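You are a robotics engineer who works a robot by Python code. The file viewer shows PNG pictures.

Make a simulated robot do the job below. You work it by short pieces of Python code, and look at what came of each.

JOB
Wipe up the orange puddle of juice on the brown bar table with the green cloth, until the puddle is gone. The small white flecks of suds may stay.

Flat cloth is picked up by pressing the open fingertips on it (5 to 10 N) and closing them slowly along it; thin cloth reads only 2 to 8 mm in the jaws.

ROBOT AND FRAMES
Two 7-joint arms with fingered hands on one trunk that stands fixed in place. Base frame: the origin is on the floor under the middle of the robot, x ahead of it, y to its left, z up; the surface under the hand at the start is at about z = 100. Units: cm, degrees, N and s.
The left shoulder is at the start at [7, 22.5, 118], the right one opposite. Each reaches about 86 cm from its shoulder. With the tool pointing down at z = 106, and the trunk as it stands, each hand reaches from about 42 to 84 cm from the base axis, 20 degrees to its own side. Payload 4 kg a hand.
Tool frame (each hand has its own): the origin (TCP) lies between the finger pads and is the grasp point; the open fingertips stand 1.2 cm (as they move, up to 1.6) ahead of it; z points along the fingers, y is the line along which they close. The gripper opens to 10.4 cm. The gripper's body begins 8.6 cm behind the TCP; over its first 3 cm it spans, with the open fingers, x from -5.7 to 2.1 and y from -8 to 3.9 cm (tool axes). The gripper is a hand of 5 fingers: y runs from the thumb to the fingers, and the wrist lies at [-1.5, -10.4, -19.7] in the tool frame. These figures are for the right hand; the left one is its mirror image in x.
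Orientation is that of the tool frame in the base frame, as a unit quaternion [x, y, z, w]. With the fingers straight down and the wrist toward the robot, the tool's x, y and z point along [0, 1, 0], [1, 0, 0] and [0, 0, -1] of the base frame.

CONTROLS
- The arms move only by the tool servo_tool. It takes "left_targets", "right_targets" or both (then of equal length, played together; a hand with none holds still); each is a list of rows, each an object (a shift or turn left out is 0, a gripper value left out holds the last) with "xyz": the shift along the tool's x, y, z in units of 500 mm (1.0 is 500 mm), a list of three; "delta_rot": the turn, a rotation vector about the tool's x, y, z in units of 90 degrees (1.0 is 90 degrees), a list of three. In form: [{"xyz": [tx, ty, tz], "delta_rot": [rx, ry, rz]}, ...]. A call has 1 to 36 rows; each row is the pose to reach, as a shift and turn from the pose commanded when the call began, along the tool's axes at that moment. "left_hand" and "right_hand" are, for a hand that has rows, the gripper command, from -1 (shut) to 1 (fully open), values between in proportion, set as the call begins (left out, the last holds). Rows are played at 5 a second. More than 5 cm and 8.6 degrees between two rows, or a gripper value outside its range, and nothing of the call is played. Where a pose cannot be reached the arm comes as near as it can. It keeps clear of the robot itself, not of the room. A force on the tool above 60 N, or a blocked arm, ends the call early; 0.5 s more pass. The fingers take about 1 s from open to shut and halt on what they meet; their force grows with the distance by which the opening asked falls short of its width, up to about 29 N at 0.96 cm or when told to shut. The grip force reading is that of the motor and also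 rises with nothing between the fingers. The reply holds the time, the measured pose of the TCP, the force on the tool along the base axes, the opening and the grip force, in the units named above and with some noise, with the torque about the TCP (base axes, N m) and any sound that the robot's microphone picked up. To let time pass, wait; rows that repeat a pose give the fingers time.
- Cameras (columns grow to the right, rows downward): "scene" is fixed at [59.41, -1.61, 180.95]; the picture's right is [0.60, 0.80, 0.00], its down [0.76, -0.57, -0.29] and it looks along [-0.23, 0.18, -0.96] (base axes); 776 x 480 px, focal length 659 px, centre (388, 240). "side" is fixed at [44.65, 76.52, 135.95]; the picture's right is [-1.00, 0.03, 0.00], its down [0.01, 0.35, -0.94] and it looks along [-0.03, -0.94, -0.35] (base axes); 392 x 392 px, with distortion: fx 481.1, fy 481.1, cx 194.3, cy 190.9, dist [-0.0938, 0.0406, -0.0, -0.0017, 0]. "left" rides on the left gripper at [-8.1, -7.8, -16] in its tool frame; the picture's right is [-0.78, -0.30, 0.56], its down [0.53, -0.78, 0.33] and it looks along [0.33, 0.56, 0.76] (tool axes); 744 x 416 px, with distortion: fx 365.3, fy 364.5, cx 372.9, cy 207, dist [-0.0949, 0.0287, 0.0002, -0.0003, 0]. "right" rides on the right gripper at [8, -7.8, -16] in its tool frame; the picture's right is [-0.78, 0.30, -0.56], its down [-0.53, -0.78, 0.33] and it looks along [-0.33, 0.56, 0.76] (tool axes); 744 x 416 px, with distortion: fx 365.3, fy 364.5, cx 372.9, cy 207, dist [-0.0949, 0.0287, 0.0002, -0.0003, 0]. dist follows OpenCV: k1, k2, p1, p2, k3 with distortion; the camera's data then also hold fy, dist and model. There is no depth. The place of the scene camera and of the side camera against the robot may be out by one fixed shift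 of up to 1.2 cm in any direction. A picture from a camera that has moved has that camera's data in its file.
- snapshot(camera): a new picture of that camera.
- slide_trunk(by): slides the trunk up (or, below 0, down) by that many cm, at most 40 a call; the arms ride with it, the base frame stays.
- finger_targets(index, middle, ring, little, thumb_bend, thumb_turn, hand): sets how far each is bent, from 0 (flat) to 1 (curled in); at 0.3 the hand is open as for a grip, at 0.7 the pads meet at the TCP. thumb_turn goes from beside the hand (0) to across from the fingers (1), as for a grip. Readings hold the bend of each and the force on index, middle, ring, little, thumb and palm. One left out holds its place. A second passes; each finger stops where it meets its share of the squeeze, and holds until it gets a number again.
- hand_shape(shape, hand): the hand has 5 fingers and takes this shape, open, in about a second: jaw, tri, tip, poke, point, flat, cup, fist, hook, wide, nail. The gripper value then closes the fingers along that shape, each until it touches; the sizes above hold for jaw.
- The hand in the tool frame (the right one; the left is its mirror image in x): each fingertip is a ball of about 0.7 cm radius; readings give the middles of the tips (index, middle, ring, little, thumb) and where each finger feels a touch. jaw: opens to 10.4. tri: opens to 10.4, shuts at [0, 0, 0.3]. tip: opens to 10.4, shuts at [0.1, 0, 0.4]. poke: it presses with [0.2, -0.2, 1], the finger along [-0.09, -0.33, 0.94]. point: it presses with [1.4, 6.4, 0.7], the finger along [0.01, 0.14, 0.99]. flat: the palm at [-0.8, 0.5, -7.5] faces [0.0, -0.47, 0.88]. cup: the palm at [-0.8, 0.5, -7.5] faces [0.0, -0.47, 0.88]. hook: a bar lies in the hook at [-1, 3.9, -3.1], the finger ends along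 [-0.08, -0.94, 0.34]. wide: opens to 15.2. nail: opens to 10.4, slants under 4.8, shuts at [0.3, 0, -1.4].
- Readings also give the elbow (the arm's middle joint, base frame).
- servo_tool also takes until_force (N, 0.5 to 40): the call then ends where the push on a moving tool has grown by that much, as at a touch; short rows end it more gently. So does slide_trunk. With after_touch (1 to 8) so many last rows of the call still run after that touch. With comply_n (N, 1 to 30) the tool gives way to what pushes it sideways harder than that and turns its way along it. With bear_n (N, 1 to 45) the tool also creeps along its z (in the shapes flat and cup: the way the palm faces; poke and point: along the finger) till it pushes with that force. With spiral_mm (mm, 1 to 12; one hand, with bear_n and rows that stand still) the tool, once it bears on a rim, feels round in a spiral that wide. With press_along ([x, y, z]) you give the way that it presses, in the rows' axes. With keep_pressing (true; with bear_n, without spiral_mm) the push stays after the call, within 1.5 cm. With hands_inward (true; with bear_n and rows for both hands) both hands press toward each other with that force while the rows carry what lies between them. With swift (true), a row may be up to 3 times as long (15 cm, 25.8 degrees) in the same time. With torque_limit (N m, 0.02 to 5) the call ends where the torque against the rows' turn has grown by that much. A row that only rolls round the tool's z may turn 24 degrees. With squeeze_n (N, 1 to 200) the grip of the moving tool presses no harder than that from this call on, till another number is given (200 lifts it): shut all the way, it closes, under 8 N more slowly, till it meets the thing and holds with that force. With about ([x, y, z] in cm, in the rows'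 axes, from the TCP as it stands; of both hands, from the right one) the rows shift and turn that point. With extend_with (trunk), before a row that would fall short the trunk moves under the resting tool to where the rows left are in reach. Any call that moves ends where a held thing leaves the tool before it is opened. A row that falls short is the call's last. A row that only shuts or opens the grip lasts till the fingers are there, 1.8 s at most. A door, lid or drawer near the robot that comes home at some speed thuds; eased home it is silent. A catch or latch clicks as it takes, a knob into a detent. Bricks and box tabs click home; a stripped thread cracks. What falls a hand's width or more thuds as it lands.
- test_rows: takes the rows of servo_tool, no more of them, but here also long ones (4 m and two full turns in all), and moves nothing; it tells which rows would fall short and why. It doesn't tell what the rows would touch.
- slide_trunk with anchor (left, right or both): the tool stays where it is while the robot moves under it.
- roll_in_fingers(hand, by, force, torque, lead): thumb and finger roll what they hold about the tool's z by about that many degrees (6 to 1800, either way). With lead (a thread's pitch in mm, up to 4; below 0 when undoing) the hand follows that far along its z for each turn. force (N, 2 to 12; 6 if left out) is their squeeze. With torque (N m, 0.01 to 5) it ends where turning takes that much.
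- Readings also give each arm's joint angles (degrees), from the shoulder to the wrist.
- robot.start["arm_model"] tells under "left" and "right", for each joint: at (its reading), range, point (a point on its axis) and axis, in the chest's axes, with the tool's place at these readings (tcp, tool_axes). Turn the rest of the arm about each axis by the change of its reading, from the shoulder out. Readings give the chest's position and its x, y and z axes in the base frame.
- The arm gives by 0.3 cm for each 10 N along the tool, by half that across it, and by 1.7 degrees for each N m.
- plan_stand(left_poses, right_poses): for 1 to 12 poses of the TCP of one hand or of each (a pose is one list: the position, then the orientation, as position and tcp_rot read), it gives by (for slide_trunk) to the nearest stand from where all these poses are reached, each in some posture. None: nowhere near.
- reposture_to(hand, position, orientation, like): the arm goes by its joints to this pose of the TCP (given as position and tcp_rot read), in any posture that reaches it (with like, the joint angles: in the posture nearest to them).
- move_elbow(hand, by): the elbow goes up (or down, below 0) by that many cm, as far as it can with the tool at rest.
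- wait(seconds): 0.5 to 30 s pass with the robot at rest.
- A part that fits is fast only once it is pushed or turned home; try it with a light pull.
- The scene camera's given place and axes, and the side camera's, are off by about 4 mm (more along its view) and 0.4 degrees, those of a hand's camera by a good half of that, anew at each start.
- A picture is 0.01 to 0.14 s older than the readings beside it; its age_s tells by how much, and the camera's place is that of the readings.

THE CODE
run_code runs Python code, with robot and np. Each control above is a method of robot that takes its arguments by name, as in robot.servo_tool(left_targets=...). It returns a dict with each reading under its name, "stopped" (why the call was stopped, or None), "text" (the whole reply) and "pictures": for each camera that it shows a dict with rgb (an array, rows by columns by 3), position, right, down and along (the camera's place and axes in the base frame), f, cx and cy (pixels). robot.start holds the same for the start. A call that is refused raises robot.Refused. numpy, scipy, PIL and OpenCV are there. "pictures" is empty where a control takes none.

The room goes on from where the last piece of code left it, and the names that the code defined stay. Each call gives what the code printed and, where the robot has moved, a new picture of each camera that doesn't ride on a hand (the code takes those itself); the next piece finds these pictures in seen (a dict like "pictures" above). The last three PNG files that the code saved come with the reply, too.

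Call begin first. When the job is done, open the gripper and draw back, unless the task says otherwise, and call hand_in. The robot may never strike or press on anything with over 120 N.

Request:
begin()

```text
The code runs in /workdir/runs/start0.
clock: 0.0
left_position: [43.98, 31.03, 123.27]
left_tcp_rot: [0.708, 0.707, 0.0, 0.001]
left_contact_force: [0.5, -0.7, -0.1]
left_ft_torque: [-0.01, 0.0, 0.0]
left_finger_gap: 10.34
left_grip_force: 0.2
left_shape: jaw
left_bend: [0.3, 0.3, 0.3, 0.3, 0.3, 0.97]
left_finger forces: [0.1, 0.1, 0.0, 0.1, 0.0, 0.0]
left_fingertips: [[-0.56, 5.88, 0.3], [1.08, 5.92, 0.36], [2.8, 6.04, -0.02], [4.33, 5.74, -1.88], [0.08, -5.89, 0.2]]
left_joint angles: [0.2, 122.0, 30.8, 114.8, 109.6, -70.7, 39.5]
left_elbow: [8.75, 50.08, 136.36]
right_position: [60.87, -4.48, 119.08]
right_tcp_rot: [0.708, 0.707, 0.0, 0.0]
right_contact_force: [-1.0, 0.4, 1.0]
right_ft_torque: [-0.01, 0.03, -0.01]
right_finger_gap: 10.37
right_grip_force: 0.1
right_shape: jaw
right_bend: [0.3, 0.3, 0.3, 0.3, 0.3, 0.97]
right_finger forces: [0.0, 0.1, 0.1, 0.0, 0.1, 0.1]
right_fingertips: [[0.55, 5.72, 0.34], [-1.09, 5.88, 0.43], [-2.81, 5.93, 0.05], [-4.34, 5.72, -1.86], [-0.04, -5.84, 0.2]]
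right_joint angles: [104.2, 18.9, -73.0, 82.0, -112.6, 95.6, -121.2]
right_elbow: [37.59, -31.28, 126.37]
trunk travel left (down, up): [-67.5, 26.5]
chest position: [0.02, 0.05, 118.04]
chest axes: [[1.0, -0.0002, -0.0002], [0.0002, 1.0, -0.0001], [0.0002, 0.0001, 1.0]]
at 0 s; pictures: scene, side
```

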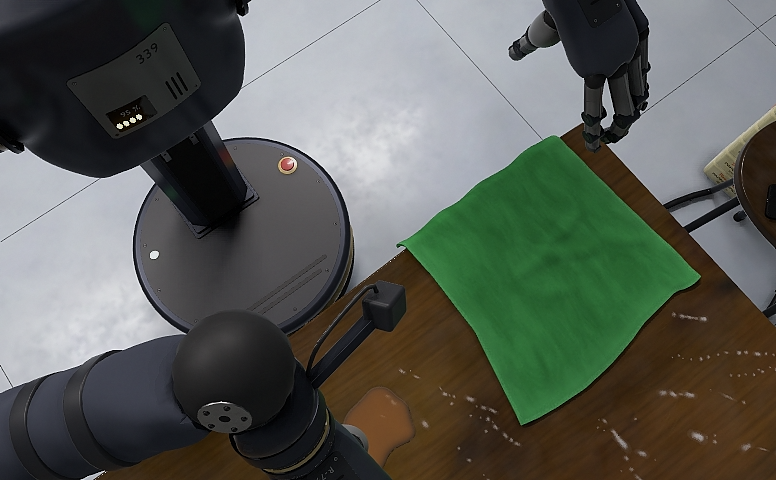

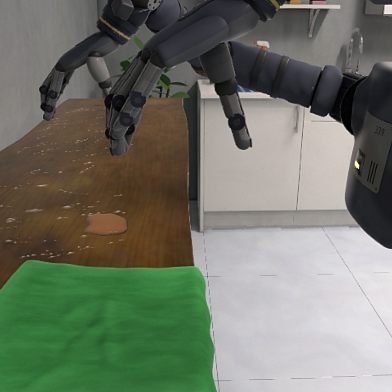

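```python
from PIL import Image
import cv2
print(robot.start.keys())
def save(p,name,sc=1):
    im=Image.fromarray(np.asarray(p['rgb']).astype(np.uint8))
    if sc!=1: im=im.resize((int(im.width*sc),int(im.height*sc)),Image.LANCZOS)
    im.save(name)
for c in ['left','right']:
    r=robot.snapshot(camera=c)
    p=r['pictures'][c]
    print({k:v for k,v in p.items() if k!='rgb'})
    save(p,c+'.png',1.5)
P0=robot.start['pictures']
for c in P0: print(c,{k:v for k,v in P0[c].items() if k!='rgb'})
save(P0['scene'],'scene.png',2)
print(robot.start['arm_model'])
```

```text
dict_keys(['stopped', 'text', 'clock', 'left_position', 'left_tcp_rot', 'left_contact_force', 'left_ft_torque', 'left_finger_gap', 'left_grip_force', 'left_shape', 'left_bend', 'left_finger forces', 'left_fingertips', 'left_joint angles', 'left_elbow', 'right_position', 'right_tcp_rot', 'right_contact_force', 'right_ft_torque', 'right_finger_gap', 'right_grip_force', 'right_shape', 'right_bend', 'right_finger forces', 'right_fingertips', 'right_joint angles', 'right_elbow', 'trunk travel left (down, up)', 'chest position', 'chest axes', 'pictures', 'arm_model'])
{'position': array([ 36.09,  23.17, 139.16]), 'right': array([-0.2975, -0.7768, -0.555 ]), 'down': array([-0.7757,  0.5355, -0.3338]), 'along': array([ 0.5565,  0.3313, -0.7619]), 'f': 365.3, 'cx': 372.9, 'cy': 207.0, 'fy': 364.5, 'dist': array([-0.0949,  0.0287,  0.0002, -0.0003,  0.    ]), 'model': 'radial', 'age_s': 0.048}
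{'position': array([ 53.16,   3.7 , 134.93]), 'right': array([ 0.2946, -0.7786,  0.5541]), 'down': array([-0.7789, -0.5315, -0.3328]), 'along': array([ 0.5537, -0.3336, -0.763 ]), 'f': 365.3, 'cx': 372.9, 'cy': 207.0, 'fy': 364.5, 'dist': array([-0.0949,  0.0287,  0.0002, -0.0003,  0.    ]), 'model': 'radial', 'age_s': 0.049}
scene {'position': array([ 59.41,  -1.61, 180.95]), 'right': array([0.6011, 0.7992, 0.    ]), 'down': array([ 0.7639, -0.5745, -0.2938]), 'along': array([-0.2348,  0.1766, -0.9559]), 'f': 659.4, 'cx': 388.0, 'cy': 240.0, 'age_s': 0.048}
right {'position': array([ 53.16,   3.7 , 134.93]), 'right': array([ 0.2946, -0.7786,  0.5541]), 'down': array([-0.7789, -0.5315, -0.3328]), 'along': array([ 0.5537, -0.3336, -0.763 ]), 'f': 365.3, 'cx': 372.9, 'cy': 207.0, 'fy': 364.5, 'dist': array([-0.0949,  0.0287,  0.0002, -0.0003,  0.    ]), 'model': 'radial', 'age_s': 0.049}
left {'position': array([ 36.09,  23.17, 139.16]), 'right': array([-0.2975, -0.7768, -0.555 ]), 'down': array([-0.7757,  0.5355, -0.3338]), 'along': array([ 0.5565,  0.3313, -0.7619]), 'f': 365.3, 'cx': 372.9, 'cy': 207.0, 'fy': 364.5, 'dist': array([-0.0949,  0.0287,  0.0002, -0.0003,  0.    ]), 'model': 'radial', 'age_s': 0.048}
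side {'position': array([ 44.65,  76.52, 135.95]), 'right': array([-0.9996,  0.0269,  0.    ]), 'down': array([ 0.0094,  0.3487, -0.9372]), 'along': array([-0.0252, -0.9369, -0.3488]), 'f': 481.1, 'cx': 194.3, 'cy': 190.9, 'fy': 481.1, 'dist': array([-0.0938,  0.0406, -0.    , -0.0017,  0.    ]), 'model': 'radial', 'age_s': 0.04}
{'left': {'at': [0.24, 121.96, 30.77, 114.76, 109.57, -70.71, 39.52], 'range': [[-66.0, 170.0], [-23.0, 147.0], [-147.0, 147.0], [2.0, 144.0], [-164.0, 164.0], [-115.0, 115.0], [-172.0, 172.0]], 'point': [[6.98, 15.49, 0.01], [6.98, 22.49, 0.01], [6.96, 30.88, 5.25], [8.62, 49.94, 18.36], [17.07, 45.29, 21.43], [33.5, 32.61, 25.13], [36.81, 32.61, 20.74]], 'axis': [[0.0, -1.0, -0.0001], [1.0, 0.0, 0.0043], [0.0023, -0.8483, -0.5295], [0.5147, 0.4549, -0.7267], [-0.7795, 0.6012, -0.1757], [-0.5087, -0.7714, -0.3824], [-0.6024, 0.0017, 0.7982]], 'slides': [False, False, False, False, False, False, False], 'tcp': [43.96, 31.08, 5.42], 'tool_axes': [[0.001, 1.0, -0.0013], [1.0, -0.001, 0.0008], [0.0008, -0.0013, -1.0]]}, 'right': {'at': [104.24, 18.94, -73.03, 82.02, -112.64, 95.59, -121.17], 'range': [[-66.0, 170.0], [-23.0, 147.0], [-147.0, 147.0], [2.0, 144.0], [-164.0, 164.0], [-115.0, 115.0], [-172.0, 172.0]], 'point': [[6.98, -15.51, 0.01], [6.98, -22.51, 0.0], [16.06, -25.73, 2.31], [37.69, -31.42, 8.41], [42.95, -23.87, 12.62], [50.42, -5.93, 20.8], [53.73, -5.94, 16.41]], 'axis': [[0.0, -1.0, -0.0001], [0.2462, 0.0001, -0.9692], [0.9168, -0.3246, 0.2328], [-0.3273, -0.2762, 0.9037], [0.354, 0.8509, 0.3882], [-0.6826, 0.5188, -0.5146], [0.6018, -0.0004, -0.7987]], 'slides': [False, False, False, False, False, False, False], 'tcp': [60.86, -4.44, 1.08], 'tool_axes': [[0.0014, 1.0, 0.0005], [1.0, -0.0014, 0.0], [0.0, 0.0005, -1.0]]}}
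at 0 s; pictures: left.png, right.png, scene.png
```

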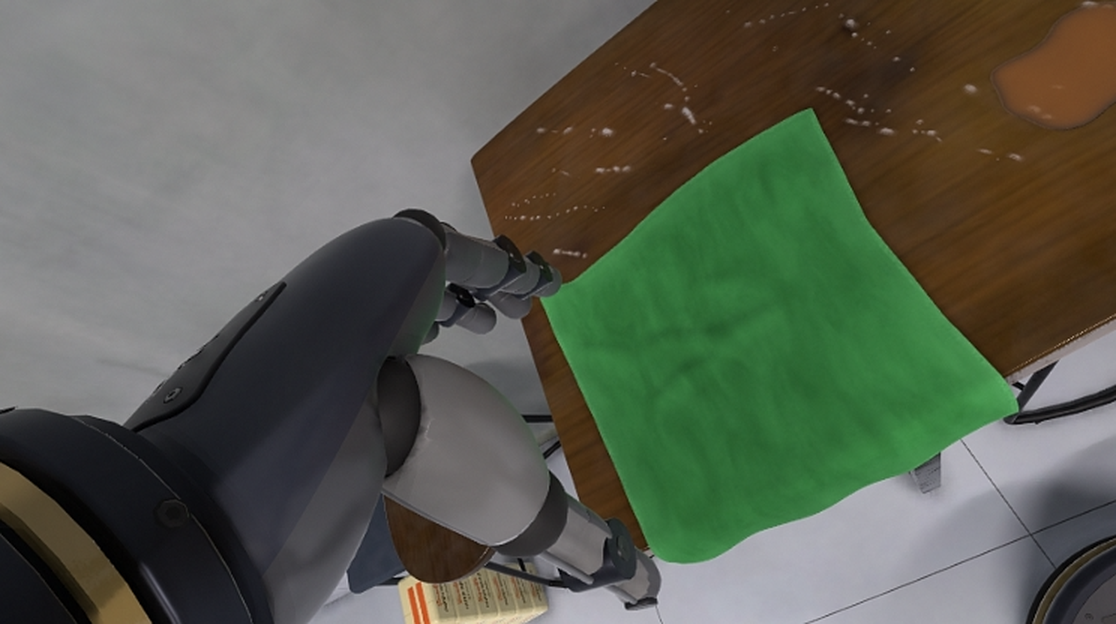

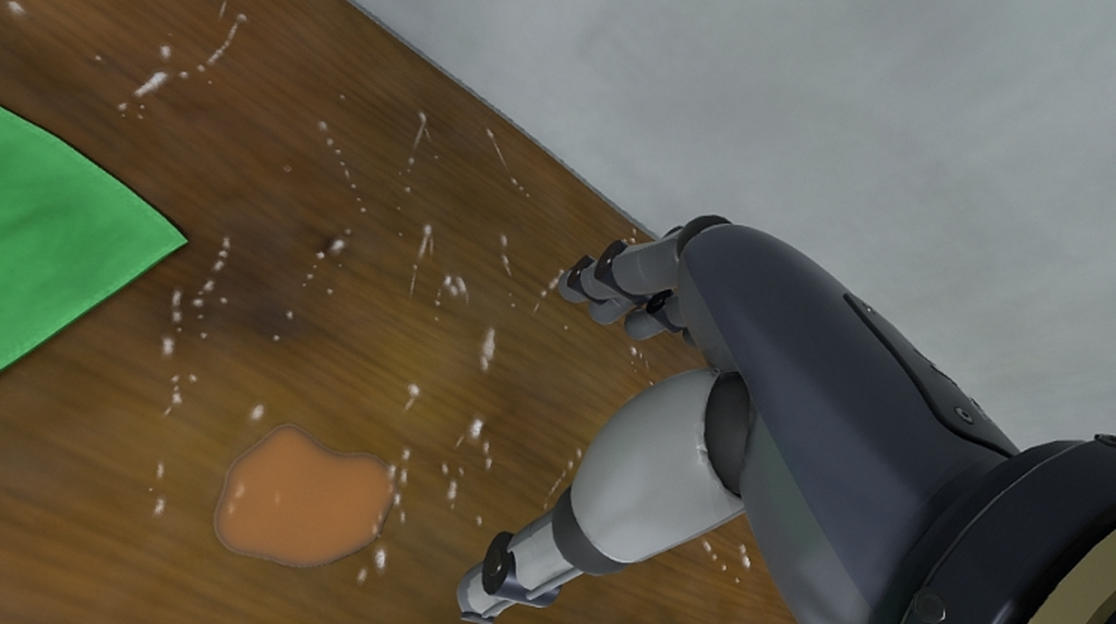

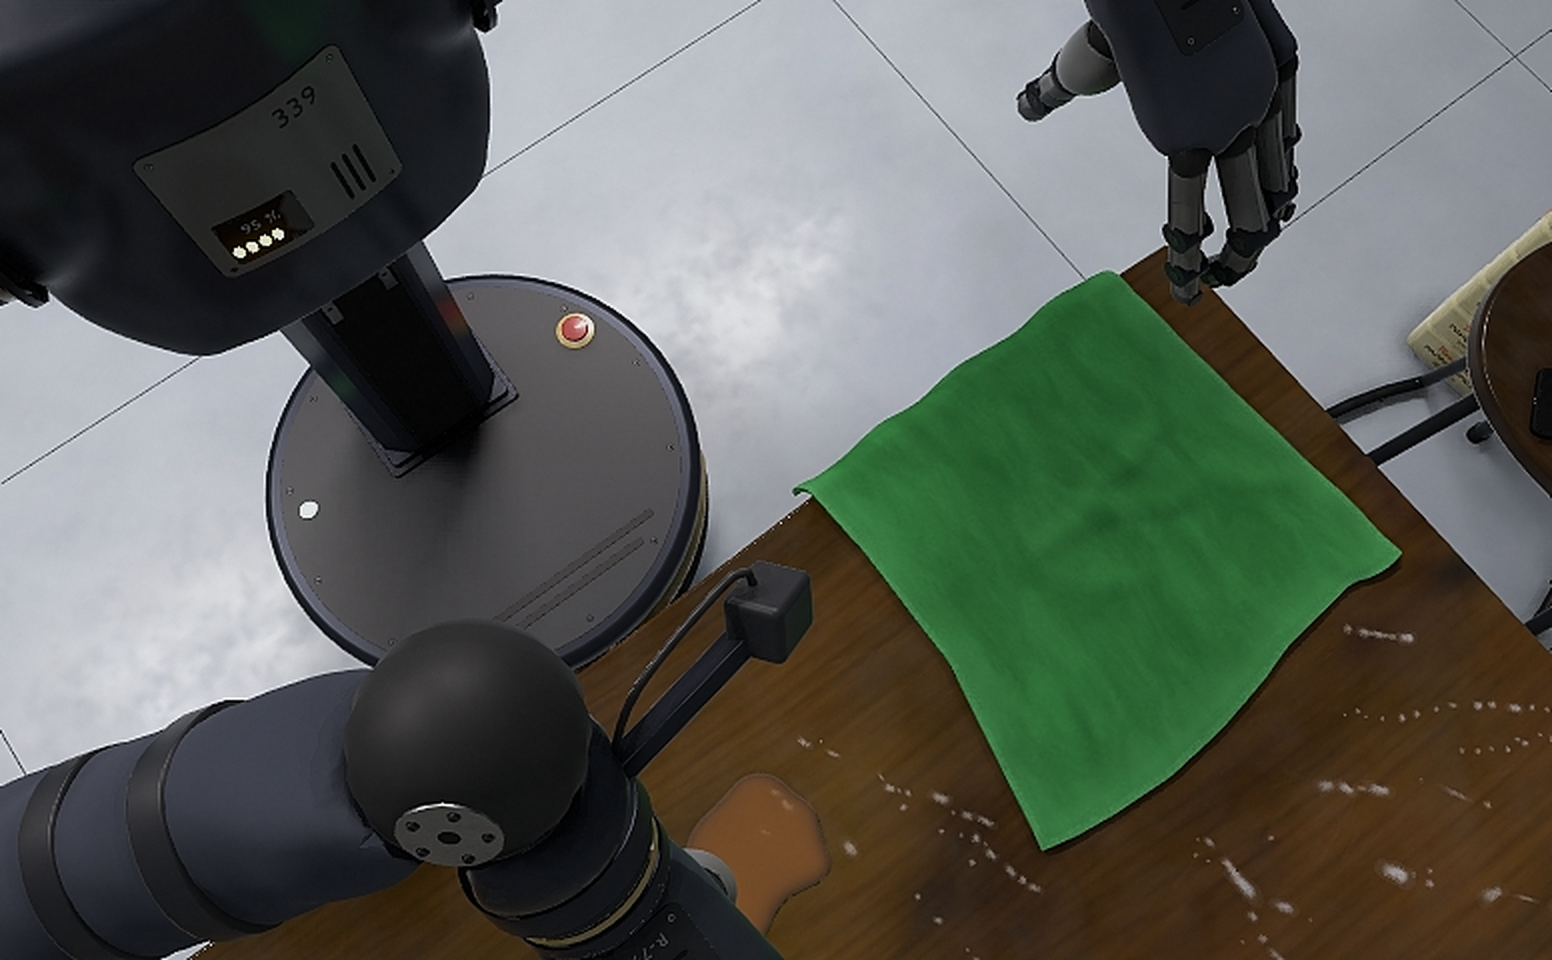

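```python
from scipy.spatial.transform import Rotation as R
def ray(p,u,v):
    if 'dist' in p and p['dist'] is not None:
        K=np.array([[p['f'],0,p['cx']],[0,p.get('fy',p['f']),p['cy']],[0,0,1]])
        x,y=cv2.undistortPoints(np.array([[[u,v]]],float),K,np.array(p['dist'],float))[0,0]
    else:
        x=(u-p['cx'])/p['f'];y=(v-p['cy'])/p['f']
    d=x*np.array(p['right'])+y*np.array(p['down'])+np.array(p['along'])
    return np.array(p['position'],float),d/np.linalg.norm(d)
def onz(p,u,v,z=100):
    o,d=ray(p,u,v);return o+d*(z-o[2])/d[2]
def tri(*obs):
    A=np.zeros((3,3));b=np.zeros(3);rs=[]
    for p,u,v in obs:
        o,d=ray(p,u,v);M=np.eye(3)-np.outer(d,d);A+=M;b+=M@o;rs.append((o,M))
    X=np.linalg.solve(A,b)
    return X,[round(float(np.linalg.norm(M@(X-o))),2) for o,M in rs]
def proj(p,X):
    X=np.atleast_2d(X)-np.array(p['position'])
    c=np.stack([X@p['right'],X@p['down'],X@p['along']],1)
    x=c[:,0]/c[:,2];y=c[:,1]/c[:,2]
    if 'dist' in p:
        k1,k2,p1,p2,k3=p['dist'];r2=x*x+y*y;s=1+k1*r2+k2*r2*r2
        x,y=x*s+2*p1*x*y+p2*(r2+2*x*x),y*s+p1*(r2+2*y*y)+2*p2*x*y
    return np.stack([p['cx']+p['f']*x,p['cy']+p.get('fy',p['f'])*y],1)
np.set_printoptions(precision=2,suppress=True)
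S,L,Rr,SD=P0['scene'],P0['left'],P0['right'],P0['side']
print('far right corner',tri((S,522,425),(L,811/1.5,109/1.5),(Rr,187/1.5,241/1.5),(SD,28,261)))
print('far left',tri((S,701,276),(L,541/1.5,297/1.5)))
print('near right',tri((S,397,245),(L,1017/1.5,410/1.5)))
print('fleck',tri((S,425,424.5),(L,970/1.5,89/1.5),(Rr,257/1.5,412/1.5)))
for n,uv in dict(c1=(522,425),c2=(701,276),c3=(555,136),c4=(397,245),tc=(582,124),te=(776,327),te2=(340,298),te3=(100,474)).items(): print(n,onz(S,*uv))
for uv in [(290,424),(215,520),(300,567),(395,480),(370,545),(350,0),(650,235)]: print(uv,onz(Rr,uv[0]/1.5,uv[1]/1.5))
print(onz(L,472/1.5,160/1.5))
def topdown(p,x0=30,x1=100,y0=-40,y1=50,s=10,z=100):
    xs=np.arange(x1,x0,-1/s);ys=np.arange(y1,y0,-1/s)
    XX,YY=np.meshgrid(xs,ys,indexing='ij')
    uv=proj(p,np.stack([XX.ravel(),YY.ravel(),np.full(XX.size,z)],1)).astype(np.float32)
    im=cv2.remap(np.asarray(p['rgb']).astype(np.uint8),uv[:,0].reshape(XX.shape),uv[:,1].reshape(XX.shape),cv2.INTER_CUBIC)
    im=np.ascontiguousarray(im)
    for x in range(int(np.ceil(x0/10)*10),int(x1)+1,10):
        r=int((x1-x)*s);cv2.line(im,(0,r),(12,r),(255,255,0),1);cv2.putText(im,str(x),(14,r+4),0,0.4,(255,255,0),1)
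        for y in range(int(np.ceil(y0/10)*10),int(y1)+1,10):
            cv2.drawMarker(im,(int((y1-y)*s),r),(255,255,0),cv2.MARKER_CROSS,6,1)
    for y in range(int(np.ceil(y0/10)*10),int(y1)+1,10):
        c=int((y1-y)*s);cv2.putText(im,str(y),(c-8,14),0,0.4,(255,255,0),1)
    return im
Image.fromarray(topdown(S)).save('td_scene.png');Image.fromarray(topdown(Rr)).save('td_r.png');Image.fromarray(topdown(L)).save('td_l.png')
```

```text
far right corner (array([ 67.29,  12.49, 100.6 ]), [0.34, 0.59, 0.3, 0.82])
far left (array([ 67.01,  41.54, 100.49]), [0.24, 0.24])
near right (array([40.35, 14.72, 96.89]), [0.41, 0.41])
fleck (array([60.54,  3.6 , 99.3 ]), [0.45, 0.15, 0.34])
c1 [ 67.34  12.25 100.  ]
c2 [ 67.09  42.08 100.  ]
c3 [ 41.34  40.19 100.  ]
c4 [ 40.75  13.86 100.  ]
tc [ 42.19  44.3  100.  ]
te [ 77.29  44.87 100.  ]
te2 [ 41.98   3.99 100.  ]
te3 [ 42.13 -30.35 100.  ]
(290, 424) [ 60.67   2.   100.  ]
(215, 520) [ 54.46   2.75 100.  ]
(300, 567) [ 54.    -2.41 100.  ]
(395, 480) [ 60.51  -5.18 100.  ]
(370, 545) [ 56.5  -5.5 100. ]
(350, 0) [ 93.02  16.63 100.  ]
(650, 235) [ 92.9  -18.06 100.  ]
[ 91.47  43.94 100.  ]
at 0 s; pictures: td_scene.png, td_r.png, td_l.png
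```

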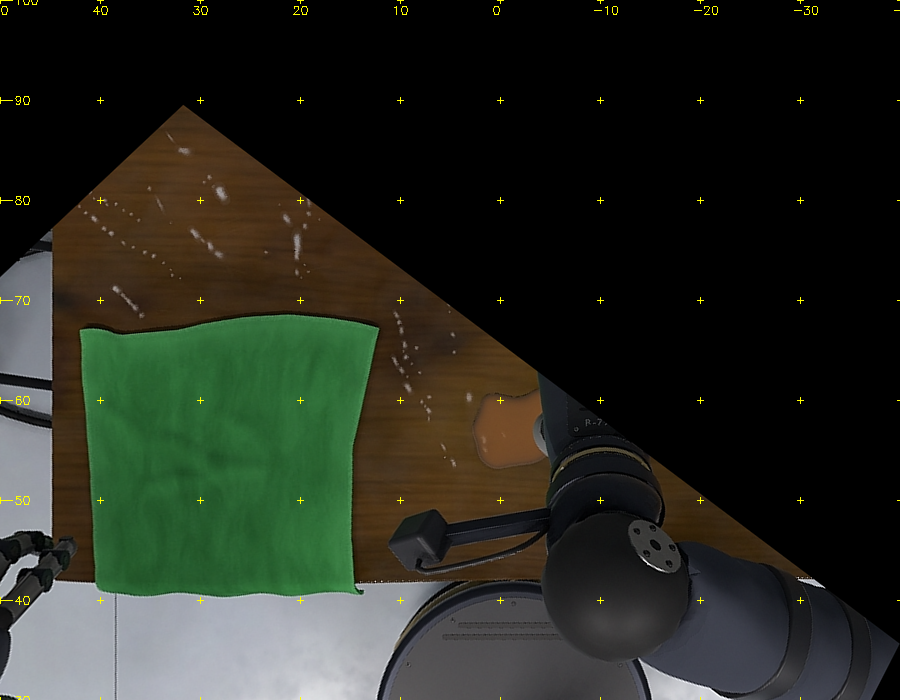

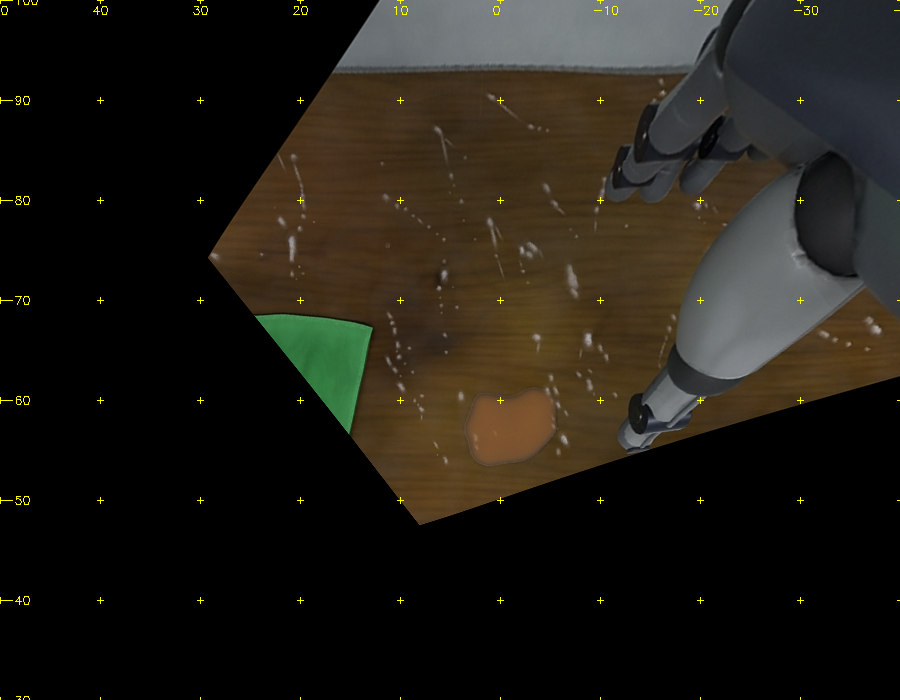

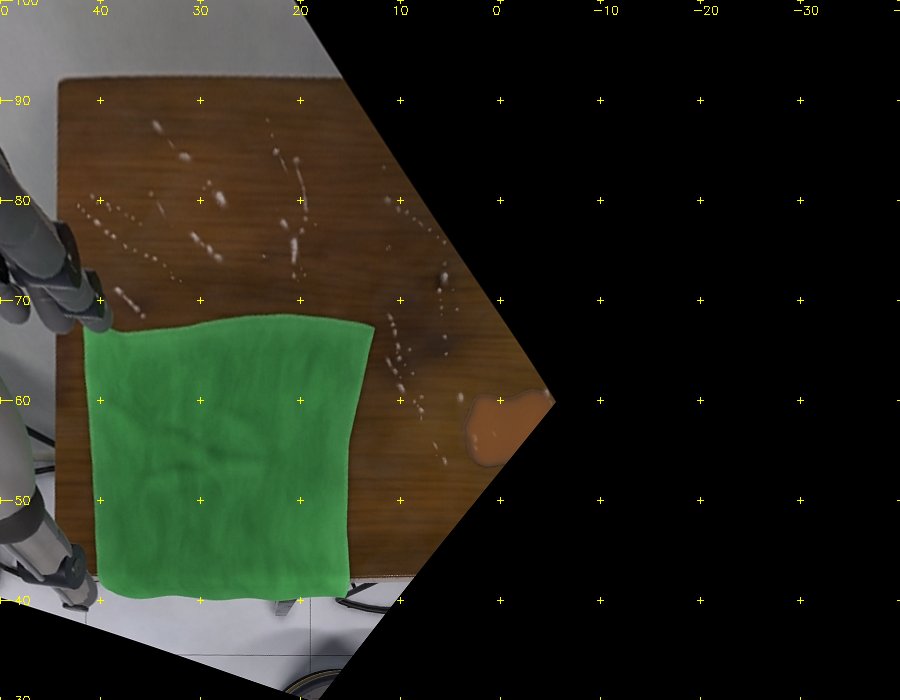

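```python
last=robot.start
def pose(h,r=None):
    r=r or last
    return np.array(r[h+'_position'],float),R.from_quat(r[h+'_tcp_rot'])
def rows_for(h,way,step=3.0,astep=6.0,p0=None,R0=None):
    """way: list of (pos, Rot or None) in base frame"""
    if p0 is None: p0,R0=pose(h)
    rows=[];pc,Rc=p0,R0
    for pos,Rt in way:
        pos=np.array(pos,float);Rt=Rc if Rt is None else Rt
        dr=(Rc.inv()*Rt).as_rotvec()
        n=max(1,int(np.ceil(max(np.linalg.norm(pos-pc)/step,np.degrees(np.linalg.norm(dr))/astep))))
        for i in range(1,n+1):
            p=pc+(pos-pc)*i/n;Ri=Rc*R.from_rotvec(dr*i/n)
            rows.append({'xyz':(R0.inv().apply(p-p0)/50).tolist(),'delta_rot':((R0.inv()*Ri).as_rotvec()/(np.pi/2)).tolist()})
        pc,Rc=pos,Rt
    return rows
def show(r,h):
    print(h,'t',r['clock'],'pos',r[h+'_position'],'rot',r[h+'_tcp_rot'],'F',r[h+'_contact_force'],'gap',r[h+'_finger_gap'],'grip',r[h+'_grip_force'],'ff',r[h+'_finger forces'],'stopped',r['stopped'])
def move(h,way,step=3.0,astep=6.0,grip=None,**kw):
    global last
    rows=rows_for(h,way,step,astep)
    a={h+'_targets':rows}
    if grip is not None: a[h+'_hand']=grip
    last=robot.servo_tool(**a,**kw);show(last,h);return last
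def test(h,way,step=3.0,astep=6.0):
    r=robot.test_rows(**{h+'_targets':rows_for(h,way,step,astep)});print(r['text'])
DOWN=R.from_matrix(np.array([[0,1,0],[1,0,0],[0,0,-1]]).T)
def yaw(a): return R.from_euler('z',a,degrees=True)*DOWN
test('right',[((55,-36,123),yaw(0))])
test('left',[((55,27,110),DOWN),((55,27,101),DOWN),((57,-8,101),DOWN),((66,-8,101),DOWN),((48,-8,101),DOWN)],step=4.5)
move('right',[((55,-36,123),yaw(0))])
print(last['text'])
```

```text
every row is in reach
right fingertips at the last pose, as now bent (base frame): [[60.8, -35.3, 122.7], [60.9, -37.0, 122.6], [60.9, -38.7, 123.0], [60.7, -40.2, 124.9], [49.1, -35.9, 122.8]]
left hand would fall short: row 10, 11, 12, 13, 14, 15, 16, 17, 18, 19, 20 (row 10: joint 1, 2 at its end (1 is at the shoulder); short by 0.4 cm and 0.0 degrees; another posture of the arm reaches the last pose; with extend_with the robot looks for a place from which the rows are in reach)
left fingertips at the last pose, as now bent (base frame): [[53.8, -8.5, 100.8], [53.9, -6.8, 100.7], [54.0, -5.1, 101.1], [53.7, -3.6, 103.0], [42.1, -7.9, 100.9]]
right t 2.9 pos [54.82, -35.46, 123.1] rot [0.708, 0.707, 0.0, 0.0] F [0.2, 0.2, 0.1] gap 10.37 grip 0.1 ff [0.1, 0.1, 0.0, 0.1, 0.0, 0.0] stopped None
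clock: 2.9
left_position: [44.02, 31.08, 123.24]
left_tcp_rot: [0.708, 0.707, 0.0, 0.001]
left_contact_force: [0.0, -0.8, -0.4]
left_ft_torque: [-0.03, 0.0, -0.02]
left_finger_gap: 10.34
left_grip_force: 0.1
left_shape: jaw
left_bend: [0.3, 0.3, 0.3, 0.3, 0.3, 0.97]
left_finger forces: [0.1, 0.0, 0.0, 0.0, 0.0, 0.0]
left_fingertips: [[-0.56, 5.88, 0.3], [1.08, 5.92, 0.36], [2.8, 6.04, -0.02], [4.33, 5.74, -1.88], [0.08, -5.89, 0.2]]
left_joint angles: [0.2, 122.0, 30.8, 114.7, 109.6, -70.7, 39.5]
left_elbow: [8.75, 50.08, 136.36]
right_position: [54.82, -35.46, 123.1]
right_tcp_rot: [0.708, 0.707, 0.0, 0.0]
right_contact_force: [0.2, 0.2, 0.1]
right_ft_torque: [0.02, 0.04, 0.01]
right_finger_gap: 10.37
right_grip_force: 0.1
right_shape: jaw
right_bend: [0.3, 0.3, 0.3, 0.3, 0.3, 0.97]
right_finger forces: [0.1, 0.1, 0.0, 0.1, 0.0, 0.0]
right_fingertips: [[0.55, 5.72, 0.34], [-1.09, 5.88, 0.43], [-2.81, 5.93, 0.05], [-4.34, 5.72, -1.86], [-0.04, -5.84, 0.2]]
right_joint angles: [104.3, 60.3, -63.6, 92.4, -100.8, 96.8, -151.0]
right_elbow: [24.17, -50.05, 123.31]
right joints allow a turn about the tool's z of: [110.0, -20.0]
trunk travel left (down, up): [-67.5, 26.5]
chest position: [0.05, 0.08, 118.04]
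chest axes: [[1.0, 0.0, -0.0004], [0.0, 1.0, -0.0004], [0.0004, 0.0004, 1.0]]
at 3 s; pictures: scene, side
```

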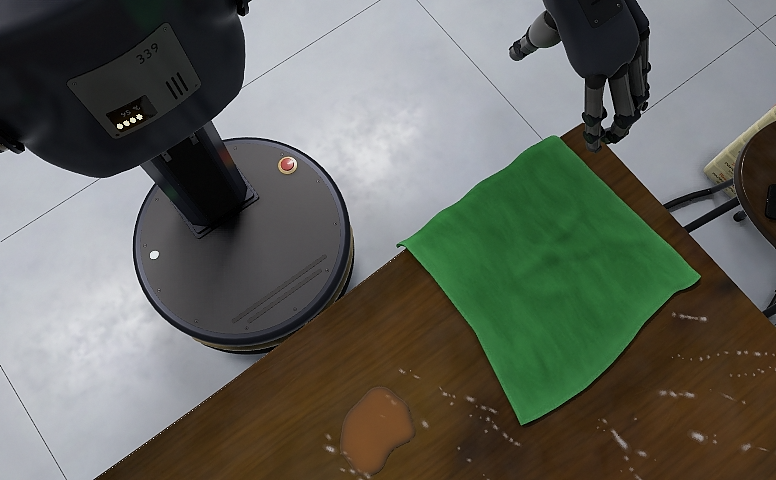

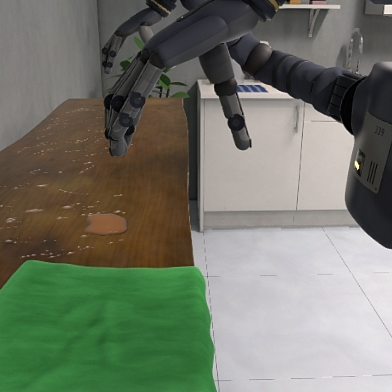

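```python
SC0=seen['scene'];SD0=seen['side']
move('left',[((55,26,116),DOWN)])
print(last['left_joint angles'],last['left_elbow'],last['right_position'])
last=robot.move_elbow(hand='left',by=-10);show(last,'left')
print(last['left_joint angles'],last['left_elbow'])
test('left',[((55,27,110),DOWN),((55,27,101),DOWN),((57,-10,101),DOWN),((66,-10,101),DOWN),((48,-10,101),DOWN)],step=4.5)
```

```text
left t 4.3 pos [55.18, 26.04, 116.33] rot [0.708, 0.706, -0.002, -0.001] F [0.8, 1.0, -0.6] gap 10.39 grip 0.1 ff [0.0, 0.0, 0.0, 0.1, 0.0, 0.1] stopped None
[-25.1, 136.3, 35.1, 104.9, 104.0, -52.8, 46.6] [18.72, 44.41, 139.88] [54.83, -35.47, 123.06]
left t 5.8 pos [55.16, 25.97, 116.54] rot [0.707, 0.707, 0.0, 0.0] F [-0.2, -0.9, 0.2] gap 10.39 grip 0.0 ff [0.1, 0.0, 0.0, 0.1, 0.0, 0.0] stopped None
[-51.5, 123.8, 73.6, 104.8, 86.9, -75.1, 48.9] [22.83, 48.84, 130.0]
left hand would fall short: row 9, 10, 11, 12, 13, 14, 15, 16, 17, 18, 19 (row 9: joint 1, 2 at its end (1 is at the shoulder); short by 3.7 cm and 0.0 degrees; another posture of the arm reaches the last pose; with extend_with the robot looks for a place from which the rows are in reach)
left fingertips at the last pose, as now bent (base frame): [[53.6, -10.5, 100.3], [53.7, -8.8, 100.2], [53.8, -7.1, 100.6], [53.5, -5.6, 102.5], [41.9, -10.0, 100.4]]
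at 6 s; pictures: scene, side
```

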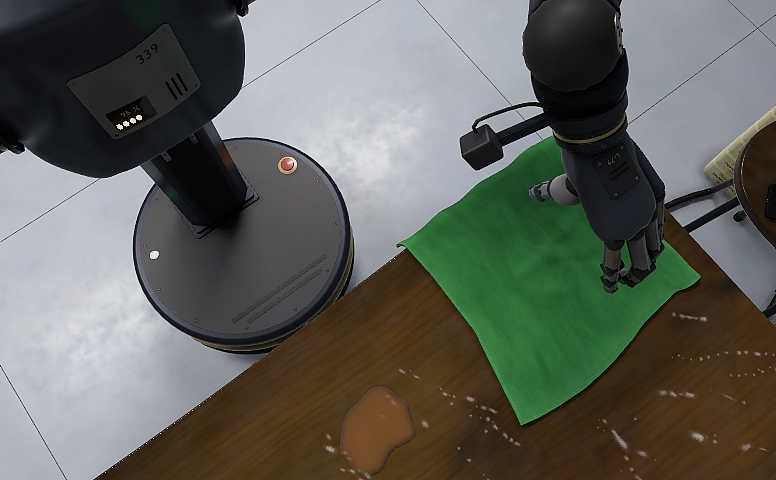

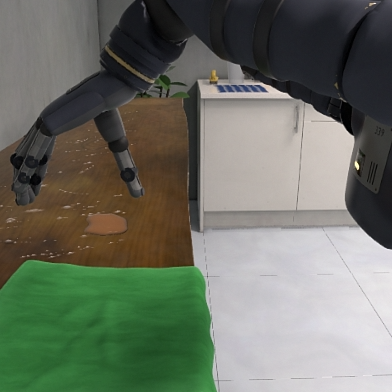

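```python
from scipy.optimize import least_squares
AM=robot.start['arm_model']
def fk(h,q,chest=np.array([0,0,118.04])):
    m=AM[h];Rt=np.eye(3);t=np.zeros(3);pts=[]
    for i in range(7):
        a=np.array(m['axis'][i]);a=a/np.linalg.norm(a);p=np.array(m['point'][i])
        pts.append(Rt@p+t+chest)
        Ri=R.from_rotvec(a*np.radians(q[i]-m['at'][i])).as_matrix()
        t=Rt@(p-Ri@p)+t;Rt=Rt@Ri
    return Rt@np.array(m['tcp'])+t+chest,R.from_matrix(Rt@np.array(m['tool_axes']).T),pts
print(fk('left',last['left_joint angles'])[0],fk('left',last['left_joint angles'])[1].as_quat())
def ik(h,pos,Rt,q0,w=0.002):
    rg=np.array(AM[h]['range'])
    def f(q):
        p,Rq,_=fk(h,q);return np.r_[p-pos,(Rq.inv()*Rt).as_rotvec()*30,w*(q-q0)]
    s=least_squares(f,np.clip(q0,rg[:,0]+1,rg[:,1]-1),bounds=(rg[:,0],rg[:,1]))
    return s.x,np.linalg.norm(s.fun[:6])
for q0 in ([104,50,-70,95,100,-90,50],[104,50,-70,95,-100,90,-120],[104,50,-70,95,-100,90,120]):
  q=np.array(q0,float)
  for pos in [(55,26,122),(55,26,101),(57,0,101),(57,-10,101),(66,-10,101),(48,-10,101)]:
    q,e=ik('left',np.array(pos),DOWN,q);print(pos,q,round(e,2),fk('left',q)[2][3])
  print()
```

```text
[ 55.17  26.08 116.63] [ 0.71  0.71 -0.    0.  ]
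(55, 26, 122) [110.77  52.98 -74.49  98.85  80.79 -93.84  44.23] 0.0 [ 26.8   47.68 126.15]
(55, 26, 101) [ 89.74  62.21 -84.74 114.55  61.98 -72.44  55.92] 0.0 [ 24.12  50.76 118.16]
(57, 0, 101) [ 91.52  19.31 -87.18  98.39  55.57 -85.97  79.47] 0.0 [ 38.77  31.52 119.  ]
(57, -10, 101) [ 91.9    2.31 -87.61  83.77  55.04 -87.04  81.62] 0.0 [ 40.01  21.83 119.23]
(66, -10, 101) [ 91.46  -4.03 -87.02  59.    56.35 -76.84  66.06] 0.0 [ 39.74  18.19 119.  ]
(48, -10, 101) [ 91.87   3.35 -87.08 101.5   55.56 -97.02  95.04] 0.0 [ 40.02  22.43 119.24]

(55, 26, 122) [ 108.2    52.52  -70.97   98.88 -100.6    95.53 -136.05] 0.0 [ 27.27  47.53 125.41]
(55, 26, 101) [  86.73   62.06  -81.11  114.56 -118.67   73.74 -124.82] 0.0 [ 24.17  50.72 117.39]
(57, 0, 101) [  89.48   19.2   -84.74   98.42 -126.     87.63 -101.7 ] 0.0 [ 38.8   31.47 117.95]
(57, -10, 101) [  90.16    2.23  -85.5    83.8  -126.86   88.53  -99.44] 0.0 [ 40.03  21.79 118.3 ]
(66, -10, 101) [  90.25   -4.08  -84.89   59.05 -125.66   77.9  -114.66] 0.0 [ 39.75  18.16 118.38]
(48, -10, 101) [  89.79    3.23  -85.14  101.53 -126.27   98.81  -86.23] 0.0 [ 40.04  22.37 118.11]

(55, 26, 122) [  69.45   12.62    3.24   91.08 -164.    115.    172.  ] 11.02 [ 37.81  29.82 108.63]
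(55, 26, 101) [  37.61    8.75   10.76  113.69 -164.    115.    172.  ] 4.35 [28.41 27.89 93.46]
(57, 0, 101) [  39.1    -8.67   -2.61  102.06 -164.    101.99  172.  ] 16.67 [29.1  17.43 94.01]
(57, -10, 101) [  42.21  -15.33   -7.62   89.73 -164.     92.98  172.  ] 20.65 [29.79 13.52 95.86]
(66, -10, 101) [  91.06  -19.87   -5.11    2.   -164.     60.77  172.  ] 17.06 [ 37.91  11.11 120.62]
(48, -10, 101) [  93.48  -23.     -4.4     2.   -164.     78.1   172.  ] 27.43 [ 37.12   9.46 121.88]
at 6 s; pictures: none, as the robot has not moved
```

```python
move('left',[((52,30,124),DOWN)])
qa=np.array(last['left_joint angles']);print(qa)
qb,e=ik('left',np.array([52,30,124]),DOWN,np.array([112,58,-76,100,82,-94,44.]));print(qb,e)
for s in np.linspace(0,1,11):
    p,Rq,pts=fk('left',qa+(qb-qa)*s);print(round(s,1),p,pts[3],pts[5],Rq.apply([0,0,1]))
```

```text
left t 7.0 pos [51.86, 30.22, 123.85] rot [0.708, 0.706, 0.0, 0.001] F [-0.6, 0.6, 0.1] gap 10.39 grip 0.0 ff [0.0, 0.0, 0.0, 0.0, 0.0, 0.0] stopped None
[-40.1 120.5  72.6 100.7  95.4 -82.6  39.9]
[114.55  59.24 -74.13 100.57  84.69 -96.18  40.15] 5.769799264944812e-05
0.0 [ 51.87  30.19 124.  ] [ 19.29  49.95 131.74] [ 41.43  31.74 143.71] [ 0. -0. -1.]
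0.1 [ 49.64  37.88 125.43] [ 14.27  51.84 131.4 ] [ 38.42  37.61 144.78] [ 0.03 -0.   -1.  ]
0.2 [ 46.95  43.99 125.21] [ 10.27  53.4  129.31] [ 35.45  43.19 144.37] [ 0.06 -0.05 -1.  ]
0.3 [ 44.87  47.93 123.45] [  7.86  54.55 126.07] [ 33.28  47.76 142.59] [ 0.07 -0.13 -0.99]
0.4 [ 44.11  49.44 120.91] [  7.33  55.26 122.43] [ 32.54  50.73 140.  ] [ 0.07 -0.22 -0.97]
0.5 [ 44.83  48.59 118.54] [  8.63  55.49 119.19] [ 33.43  51.72 137.52] [ 0.06 -0.3  -0.95]
0.6 [ 46.62  45.79 117.18] [ 11.42  55.24 117.09] [ 35.61  50.61 136.04] [ 0.03 -0.35 -0.94]
0.7 [ 48.76  41.72 117.21] [ 15.09  54.51 116.67] [ 38.3   47.53 136.1 ] [-0.   -0.34 -0.94]
0.8 [ 50.58  37.18 118.57] [ 18.87  53.34 118.16] [ 40.6   42.9  137.75] [-0.03 -0.28 -0.96]
0.9 [ 51.69  33.02 120.93] [ 21.94  51.77 121.48] [ 41.77  37.31 140.52] [-0.03 -0.17 -0.99]
1.0 [ 52.  30. 124.] [ 23.6   49.87 126.25] [ 41.55  31.49 143.72] [ 0.  0. -1.]
at 7 s; pictures: scene, side
```

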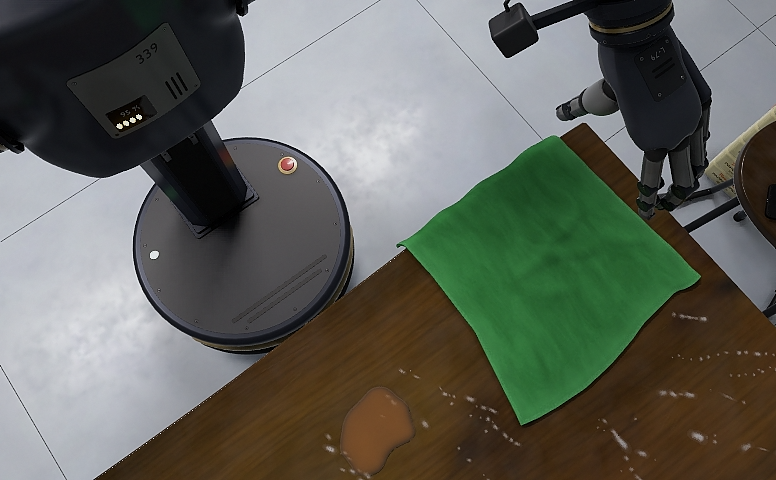

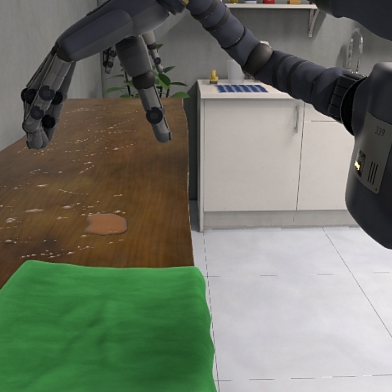

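```python
try:
    last=robot.reposture_to(hand='left',position=[52,30,124],orientation=DOWN.as_quat().tolist(),like=qb.tolist())
    show(last,'left');print(last['left_joint angles'],last['left_elbow'])
    test('left',[((55,27,110),DOWN),((55,27,101),DOWN),((57,-10,101),DOWN),((66,-10,101),DOWN),((48,-10,101),DOWN)],step=4.5)
except robot.Refused as e: print('refused',e)
```

```text
left t 12.5 pos [52.03, 30.02, 124.1] rot [0.706, 0.708, 0.002, 0.0] F [0.5, 0.5, -0.7] gap 10.39 grip 0.1 ff [0.1, 0.1, 0.0, 0.0, 0.0, 0.0] stopped None
[111.2, 58.6, -69.5, 100.6, 83.0, -98.1, 40.0] [24.37, 49.91, 125.37]
every row is in reach
left fingertips at the last pose, as now bent (base frame): [[53.6, -10.7, 100.7], [53.7, -9.0, 100.6], [53.8, -7.3, 101.0], [53.5, -5.8, 102.9], [41.9, -10.1, 100.8]]
at 12 s; pictures: scene, side
```

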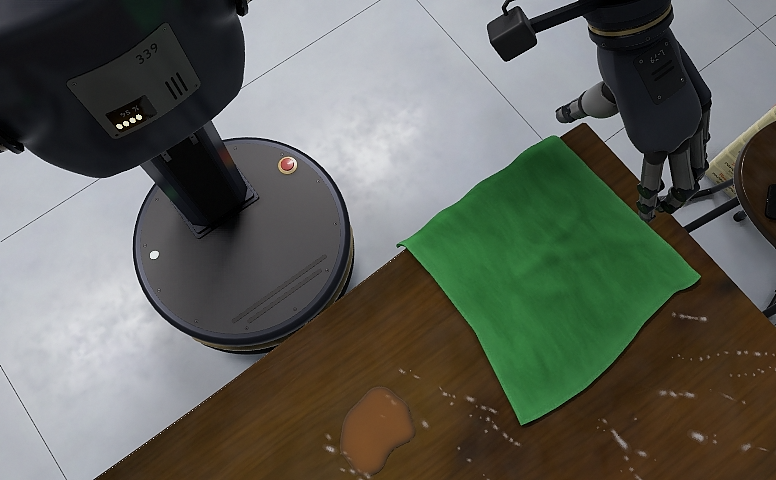

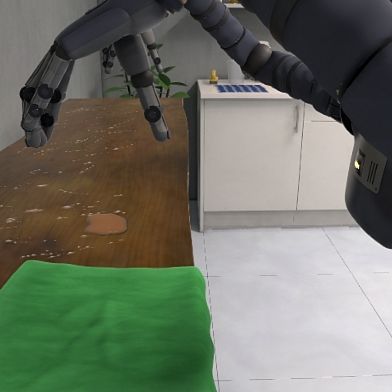

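```python
move('left',[((55,26,105),DOWN)],step=2.5)
move('left',[((55,26,99.8),DOWN)],step=0.4,until_force=3)
print(last['text'])
def snap(c,name=None,sc=1.5):
    p=robot.snapshot(camera=c)['pictures'][c];save(p,(name or c)+'.png',sc);return p
snap('left');
```

```text
left t 14.6 pos [54.9, 25.94, 104.98] rot [0.707, 0.707, -0.003, 0.001] F [0.1, -0.1, 0.2] gap 10.39 grip 0.0 ff [0.1, 0.0, 0.0, 0.0, 0.1, 0.0] stopped None
left t 17.3 pos [55.04, 25.82, 101.3] rot [0.707, 0.707, 0.003, 0.002] F [0.0, 0.2, 1.3] gap 10.4 grip 0.0 ff [0.0, 0.1, 0.1, 0.0, 0.1, 0.0] stopped stopped in row 11 (left hand): the force on the tool changed by as much as was asked; the commanded pose now lies on the row's line, as far along as the tool got
clock: 17.3
left_position: [55.04, 25.82, 101.3]
left_tcp_rot: [0.707, 0.707, 0.003, 0.002]
left_contact_force: [0.0, 0.2, 1.3]
left_ft_torque: [0.01, -0.06, -0.01]
left_finger_gap: 10.4
left_grip_force: 0.0
left_shape: jaw
left_bend: [0.3, 0.3, 0.3, 0.3, 0.3, 0.97]
left_finger forces: [0.0, 0.1, 0.1, 0.0, 0.1, 0.0]
left_fingertips: [[-0.56, 5.88, 0.3], [1.08, 5.92, 0.36], [2.8, 6.04, -0.02], [4.33, 5.74, -1.88], [0.03, -6.06, 0.12]]
left_joint angles: [89.1, 62.1, -83.1, 114.8, 61.9, -73.4, 55.7]
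left_elbow: [24.35, 50.6, 117.81]
right_position: [54.82, -35.6, 123.06]
right_tcp_rot: [0.708, 0.707, 0.0, 0.0]
right_contact_force: [0.9, 0.2, -0.6]
right_ft_torque: [0.0, -0.02, -0.02]
right_finger_gap: 10.37
right_grip_force: 0.1
right_shape: jaw
right_bend: [0.3, 0.3, 0.3, 0.3, 0.3, 0.97]
right_finger forces: [0.0, 0.0, 0.0, 0.1, 0.0, 0.0]
right_fingertips: [[0.55, 5.72, 0.34], [-1.09, 5.88, 0.43], [-2.81, 5.93, 0.05], [-4.34, 5.72, -1.86], [-0.04, -5.84, 0.2]]
right_joint angles: [105.2, 60.2, -64.3, 92.2, -100.5, 96.8, -151.0]
right_elbow: [24.32, -50.24, 123.45]
left joints allow a turn about the tool's z of: [200.0, -140.0]
trunk travel left (down, up): [-67.3, 26.7]
chest position: [0.04, -0.03, 117.85]
chest axes: [[1.0, 0.0, 0.0001], [0.0, 1.0, 0.0001], [-0.0001, -0.0001, 1.0]]
stopped in row 11 (left hand): the force on the tool changed by as much as was asked; the commanded pose now lies on the row's line, as far along as the tool got
at 17 s; pictures: scene, side, left.png
```

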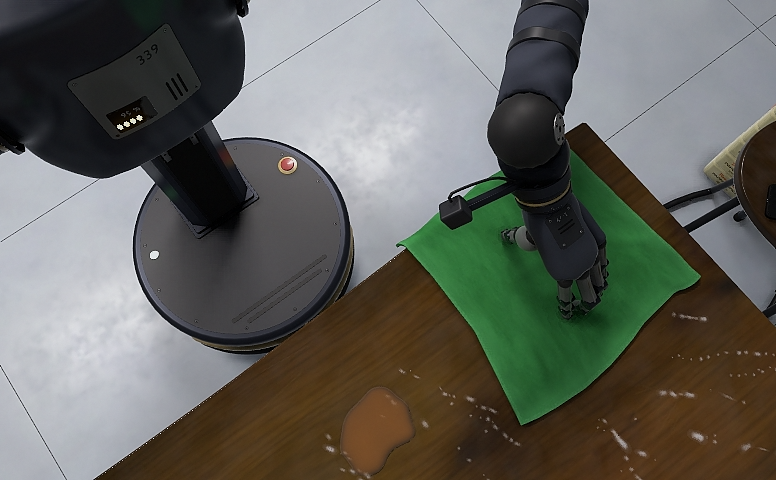

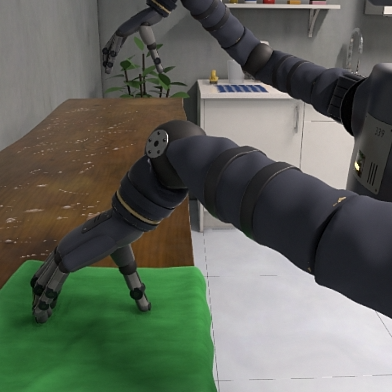

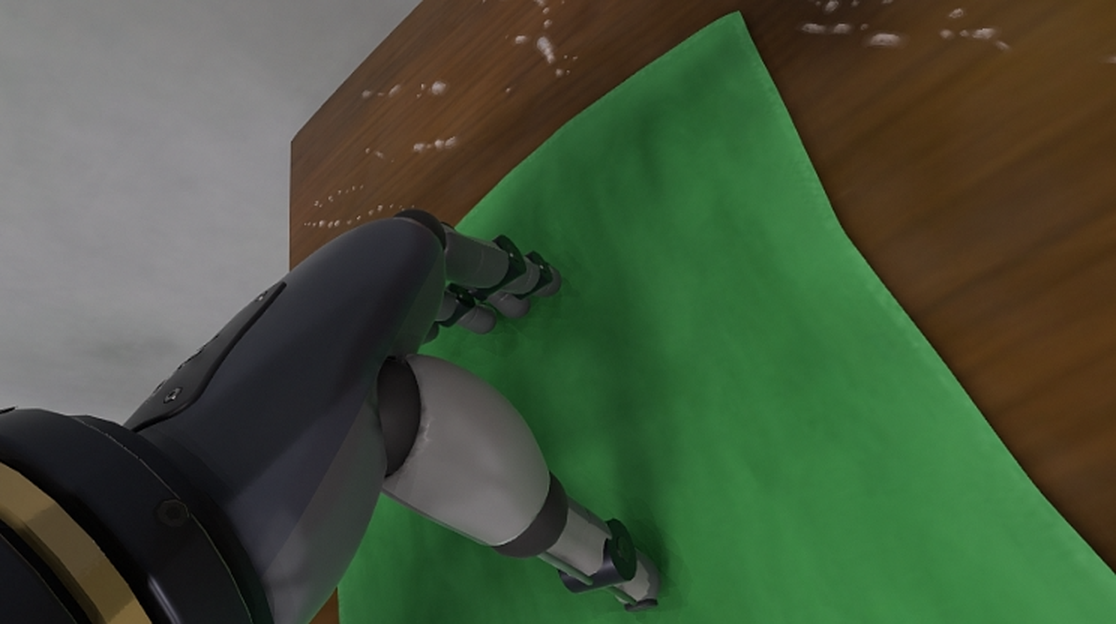

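```python
still=lambda n:[{'xyz':[0,0,0],'delta_rot':[0,0,0]}]*n
last=robot.servo_tool(left_targets=still(6),bear_n=7);show(last,'left')
for g in [0.7,0.4,0.1,-0.2,-0.5,-0.75,-1]:
    last=robot.servo_tool(left_targets=still(4),left_hand=g,bear_n=7);show(last,'left')
    if last['stopped']: break
print(last['text'])
snap('left');
```

```text
left t 18.8 pos [54.96, 25.92, 101.13] rot [0.707, 0.708, 0.006, 0.006] F [-1.5, 1.9, 7.6] gap 10.38 grip 0.2 ff [0.1, 0.1, 0.0, 0.0, 0.0, 0.0] stopped None
left t 20.1 pos [54.93, 25.75, 101.4] rot [0.708, 0.706, 0.002, 0.001] F [-1.8, 0.0, 10.3] gap 7.39 grip 4.8 ff [0.0, 0.0, 0.0, 0.0, 0.0, 0.0] stopped None
left t 21.9 pos [55.15, 25.79, 101.22] rot [0.708, 0.706, 0.004, 0.004] F [1.6, -0.1, 7.4] gap 7.75 grip 13.0 ff [0.1, 0.0, 0.0, 0.0, 0.1, 0.0] stopped None
left t 23.2 pos [55.18, 25.93, 101.19] rot [0.708, 0.706, 0.005, 0.004] F [1.8, 0.2, 8.5] gap 2.44 grip 1.4 ff [0.0, 0.1, 0.0, 0.1, 0.0, 0.0] stopped None
left t 25.1 pos [55.19, 25.93, 101.19] rot [0.708, 0.706, 0.004, 0.004] F [0.5, -0.5, 3.9] gap 3.16 grip 3.7 ff [0.1, 0.0, 0.0, 0.0, 0.0, 0.1] stopped None
left t 26.4 pos [55.22, 25.93, 101.2] rot [0.708, 0.706, 0.005, 0.004] F [1.2, 0.7, 9.2] gap 2.03 grip 1.4 ff [0.0, 0.1, 0.1, 0.1, 0.0, 0.0] stopped None
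left t 27.9 pos [55.23, 25.92, 101.22] rot [0.707, 0.707, 0.005, 0.005] F [2.1, -0.2, 8.2] gap 1.08 grip 1.9 ff [0.1, 0.0, 0.0, 0.0, 0.1, 0.0] stopped None
left t 29.3 pos [55.06, 25.83, 101.31] rot [0.706, 0.708, 0.004, 0.004] F [0.7, 2.6, 7.5] gap 0.47 grip 29.2 ff [0.1, 0.1, 0.1, 0.0, 0.1, 0.0] stopped None
clock: 29.3
left_position: [55.06, 25.83, 101.31]
left_tcp_rot: [0.706, 0.708, 0.004, 0.004]
left_contact_force: [0.7, 2.6, 7.5]
left_mean force: [0.45, 1.03, 7.49]
left_ft_torque: [-0.03, -0.09, 0.06]
left_finger_gap: 0.47
left_grip_force: 29.2
left_shape: jaw
left_bend: [0.67, 0.7, 0.71, 0.71, 0.7, 1.0]
left_finger forces: [0.1, 0.1, 0.1, 0.0, 0.1, 0.0]
left_fingertips: [[-1.03, 1.09, 0.31], [1.17, 0.75, 0.28], [2.68, 0.48, -0.05], [4.25, 0.66, -1.23], [-0.25, -0.4, 0.09]]
left_joint angles: [88.6, 62.1, -82.7, 114.6, 61.4, -73.1, 55.7]
left_elbow: [24.41, 50.7, 117.64]
right_position: [54.72, -35.56, 123.12]
right_tcp_rot: [0.708, 0.707, 0.0, 0.0]
right_contact_force: [-0.4, -0.2, -1.2]
right_mean force: [-0.04, -0.12, 0.21]
right_ft_torque: [-0.04, -0.04, 0.01]
right_finger_gap: 10.37
right_grip_force: 0.1
right_shape: jaw
right_bend: [0.3, 0.3, 0.3, 0.3, 0.3, 0.97]
right_finger forces: [0.0, 0.0, 0.0, 0.0, 0.0, 0.1]
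right_fingertips: [[0.55, 5.72, 0.34], [-1.09, 5.88, 0.43], [-2.81, 5.93, 0.05], [-4.34, 5.72, -1.86], [-0.04, -5.84, 0.2]]
right_joint angles: [105.2, 60.2, -64.3, 92.2, -100.5, 96.8, -151.0]
right_elbow: [24.32, -50.24, 123.45]
left joints allow a turn about the tool's z of: [200.0, -140.0]
trunk travel left (down, up): [-67.3, 26.7]
chest position: [-0.06, 0.02, 117.78]
chest axes: [[1.0, 0.0003, 0.0008], [-0.0003, 1.0, 0.0001], [-0.0008, -0.0001, 1.0]]
at 29 s; pictures: scene, side, left.png
```

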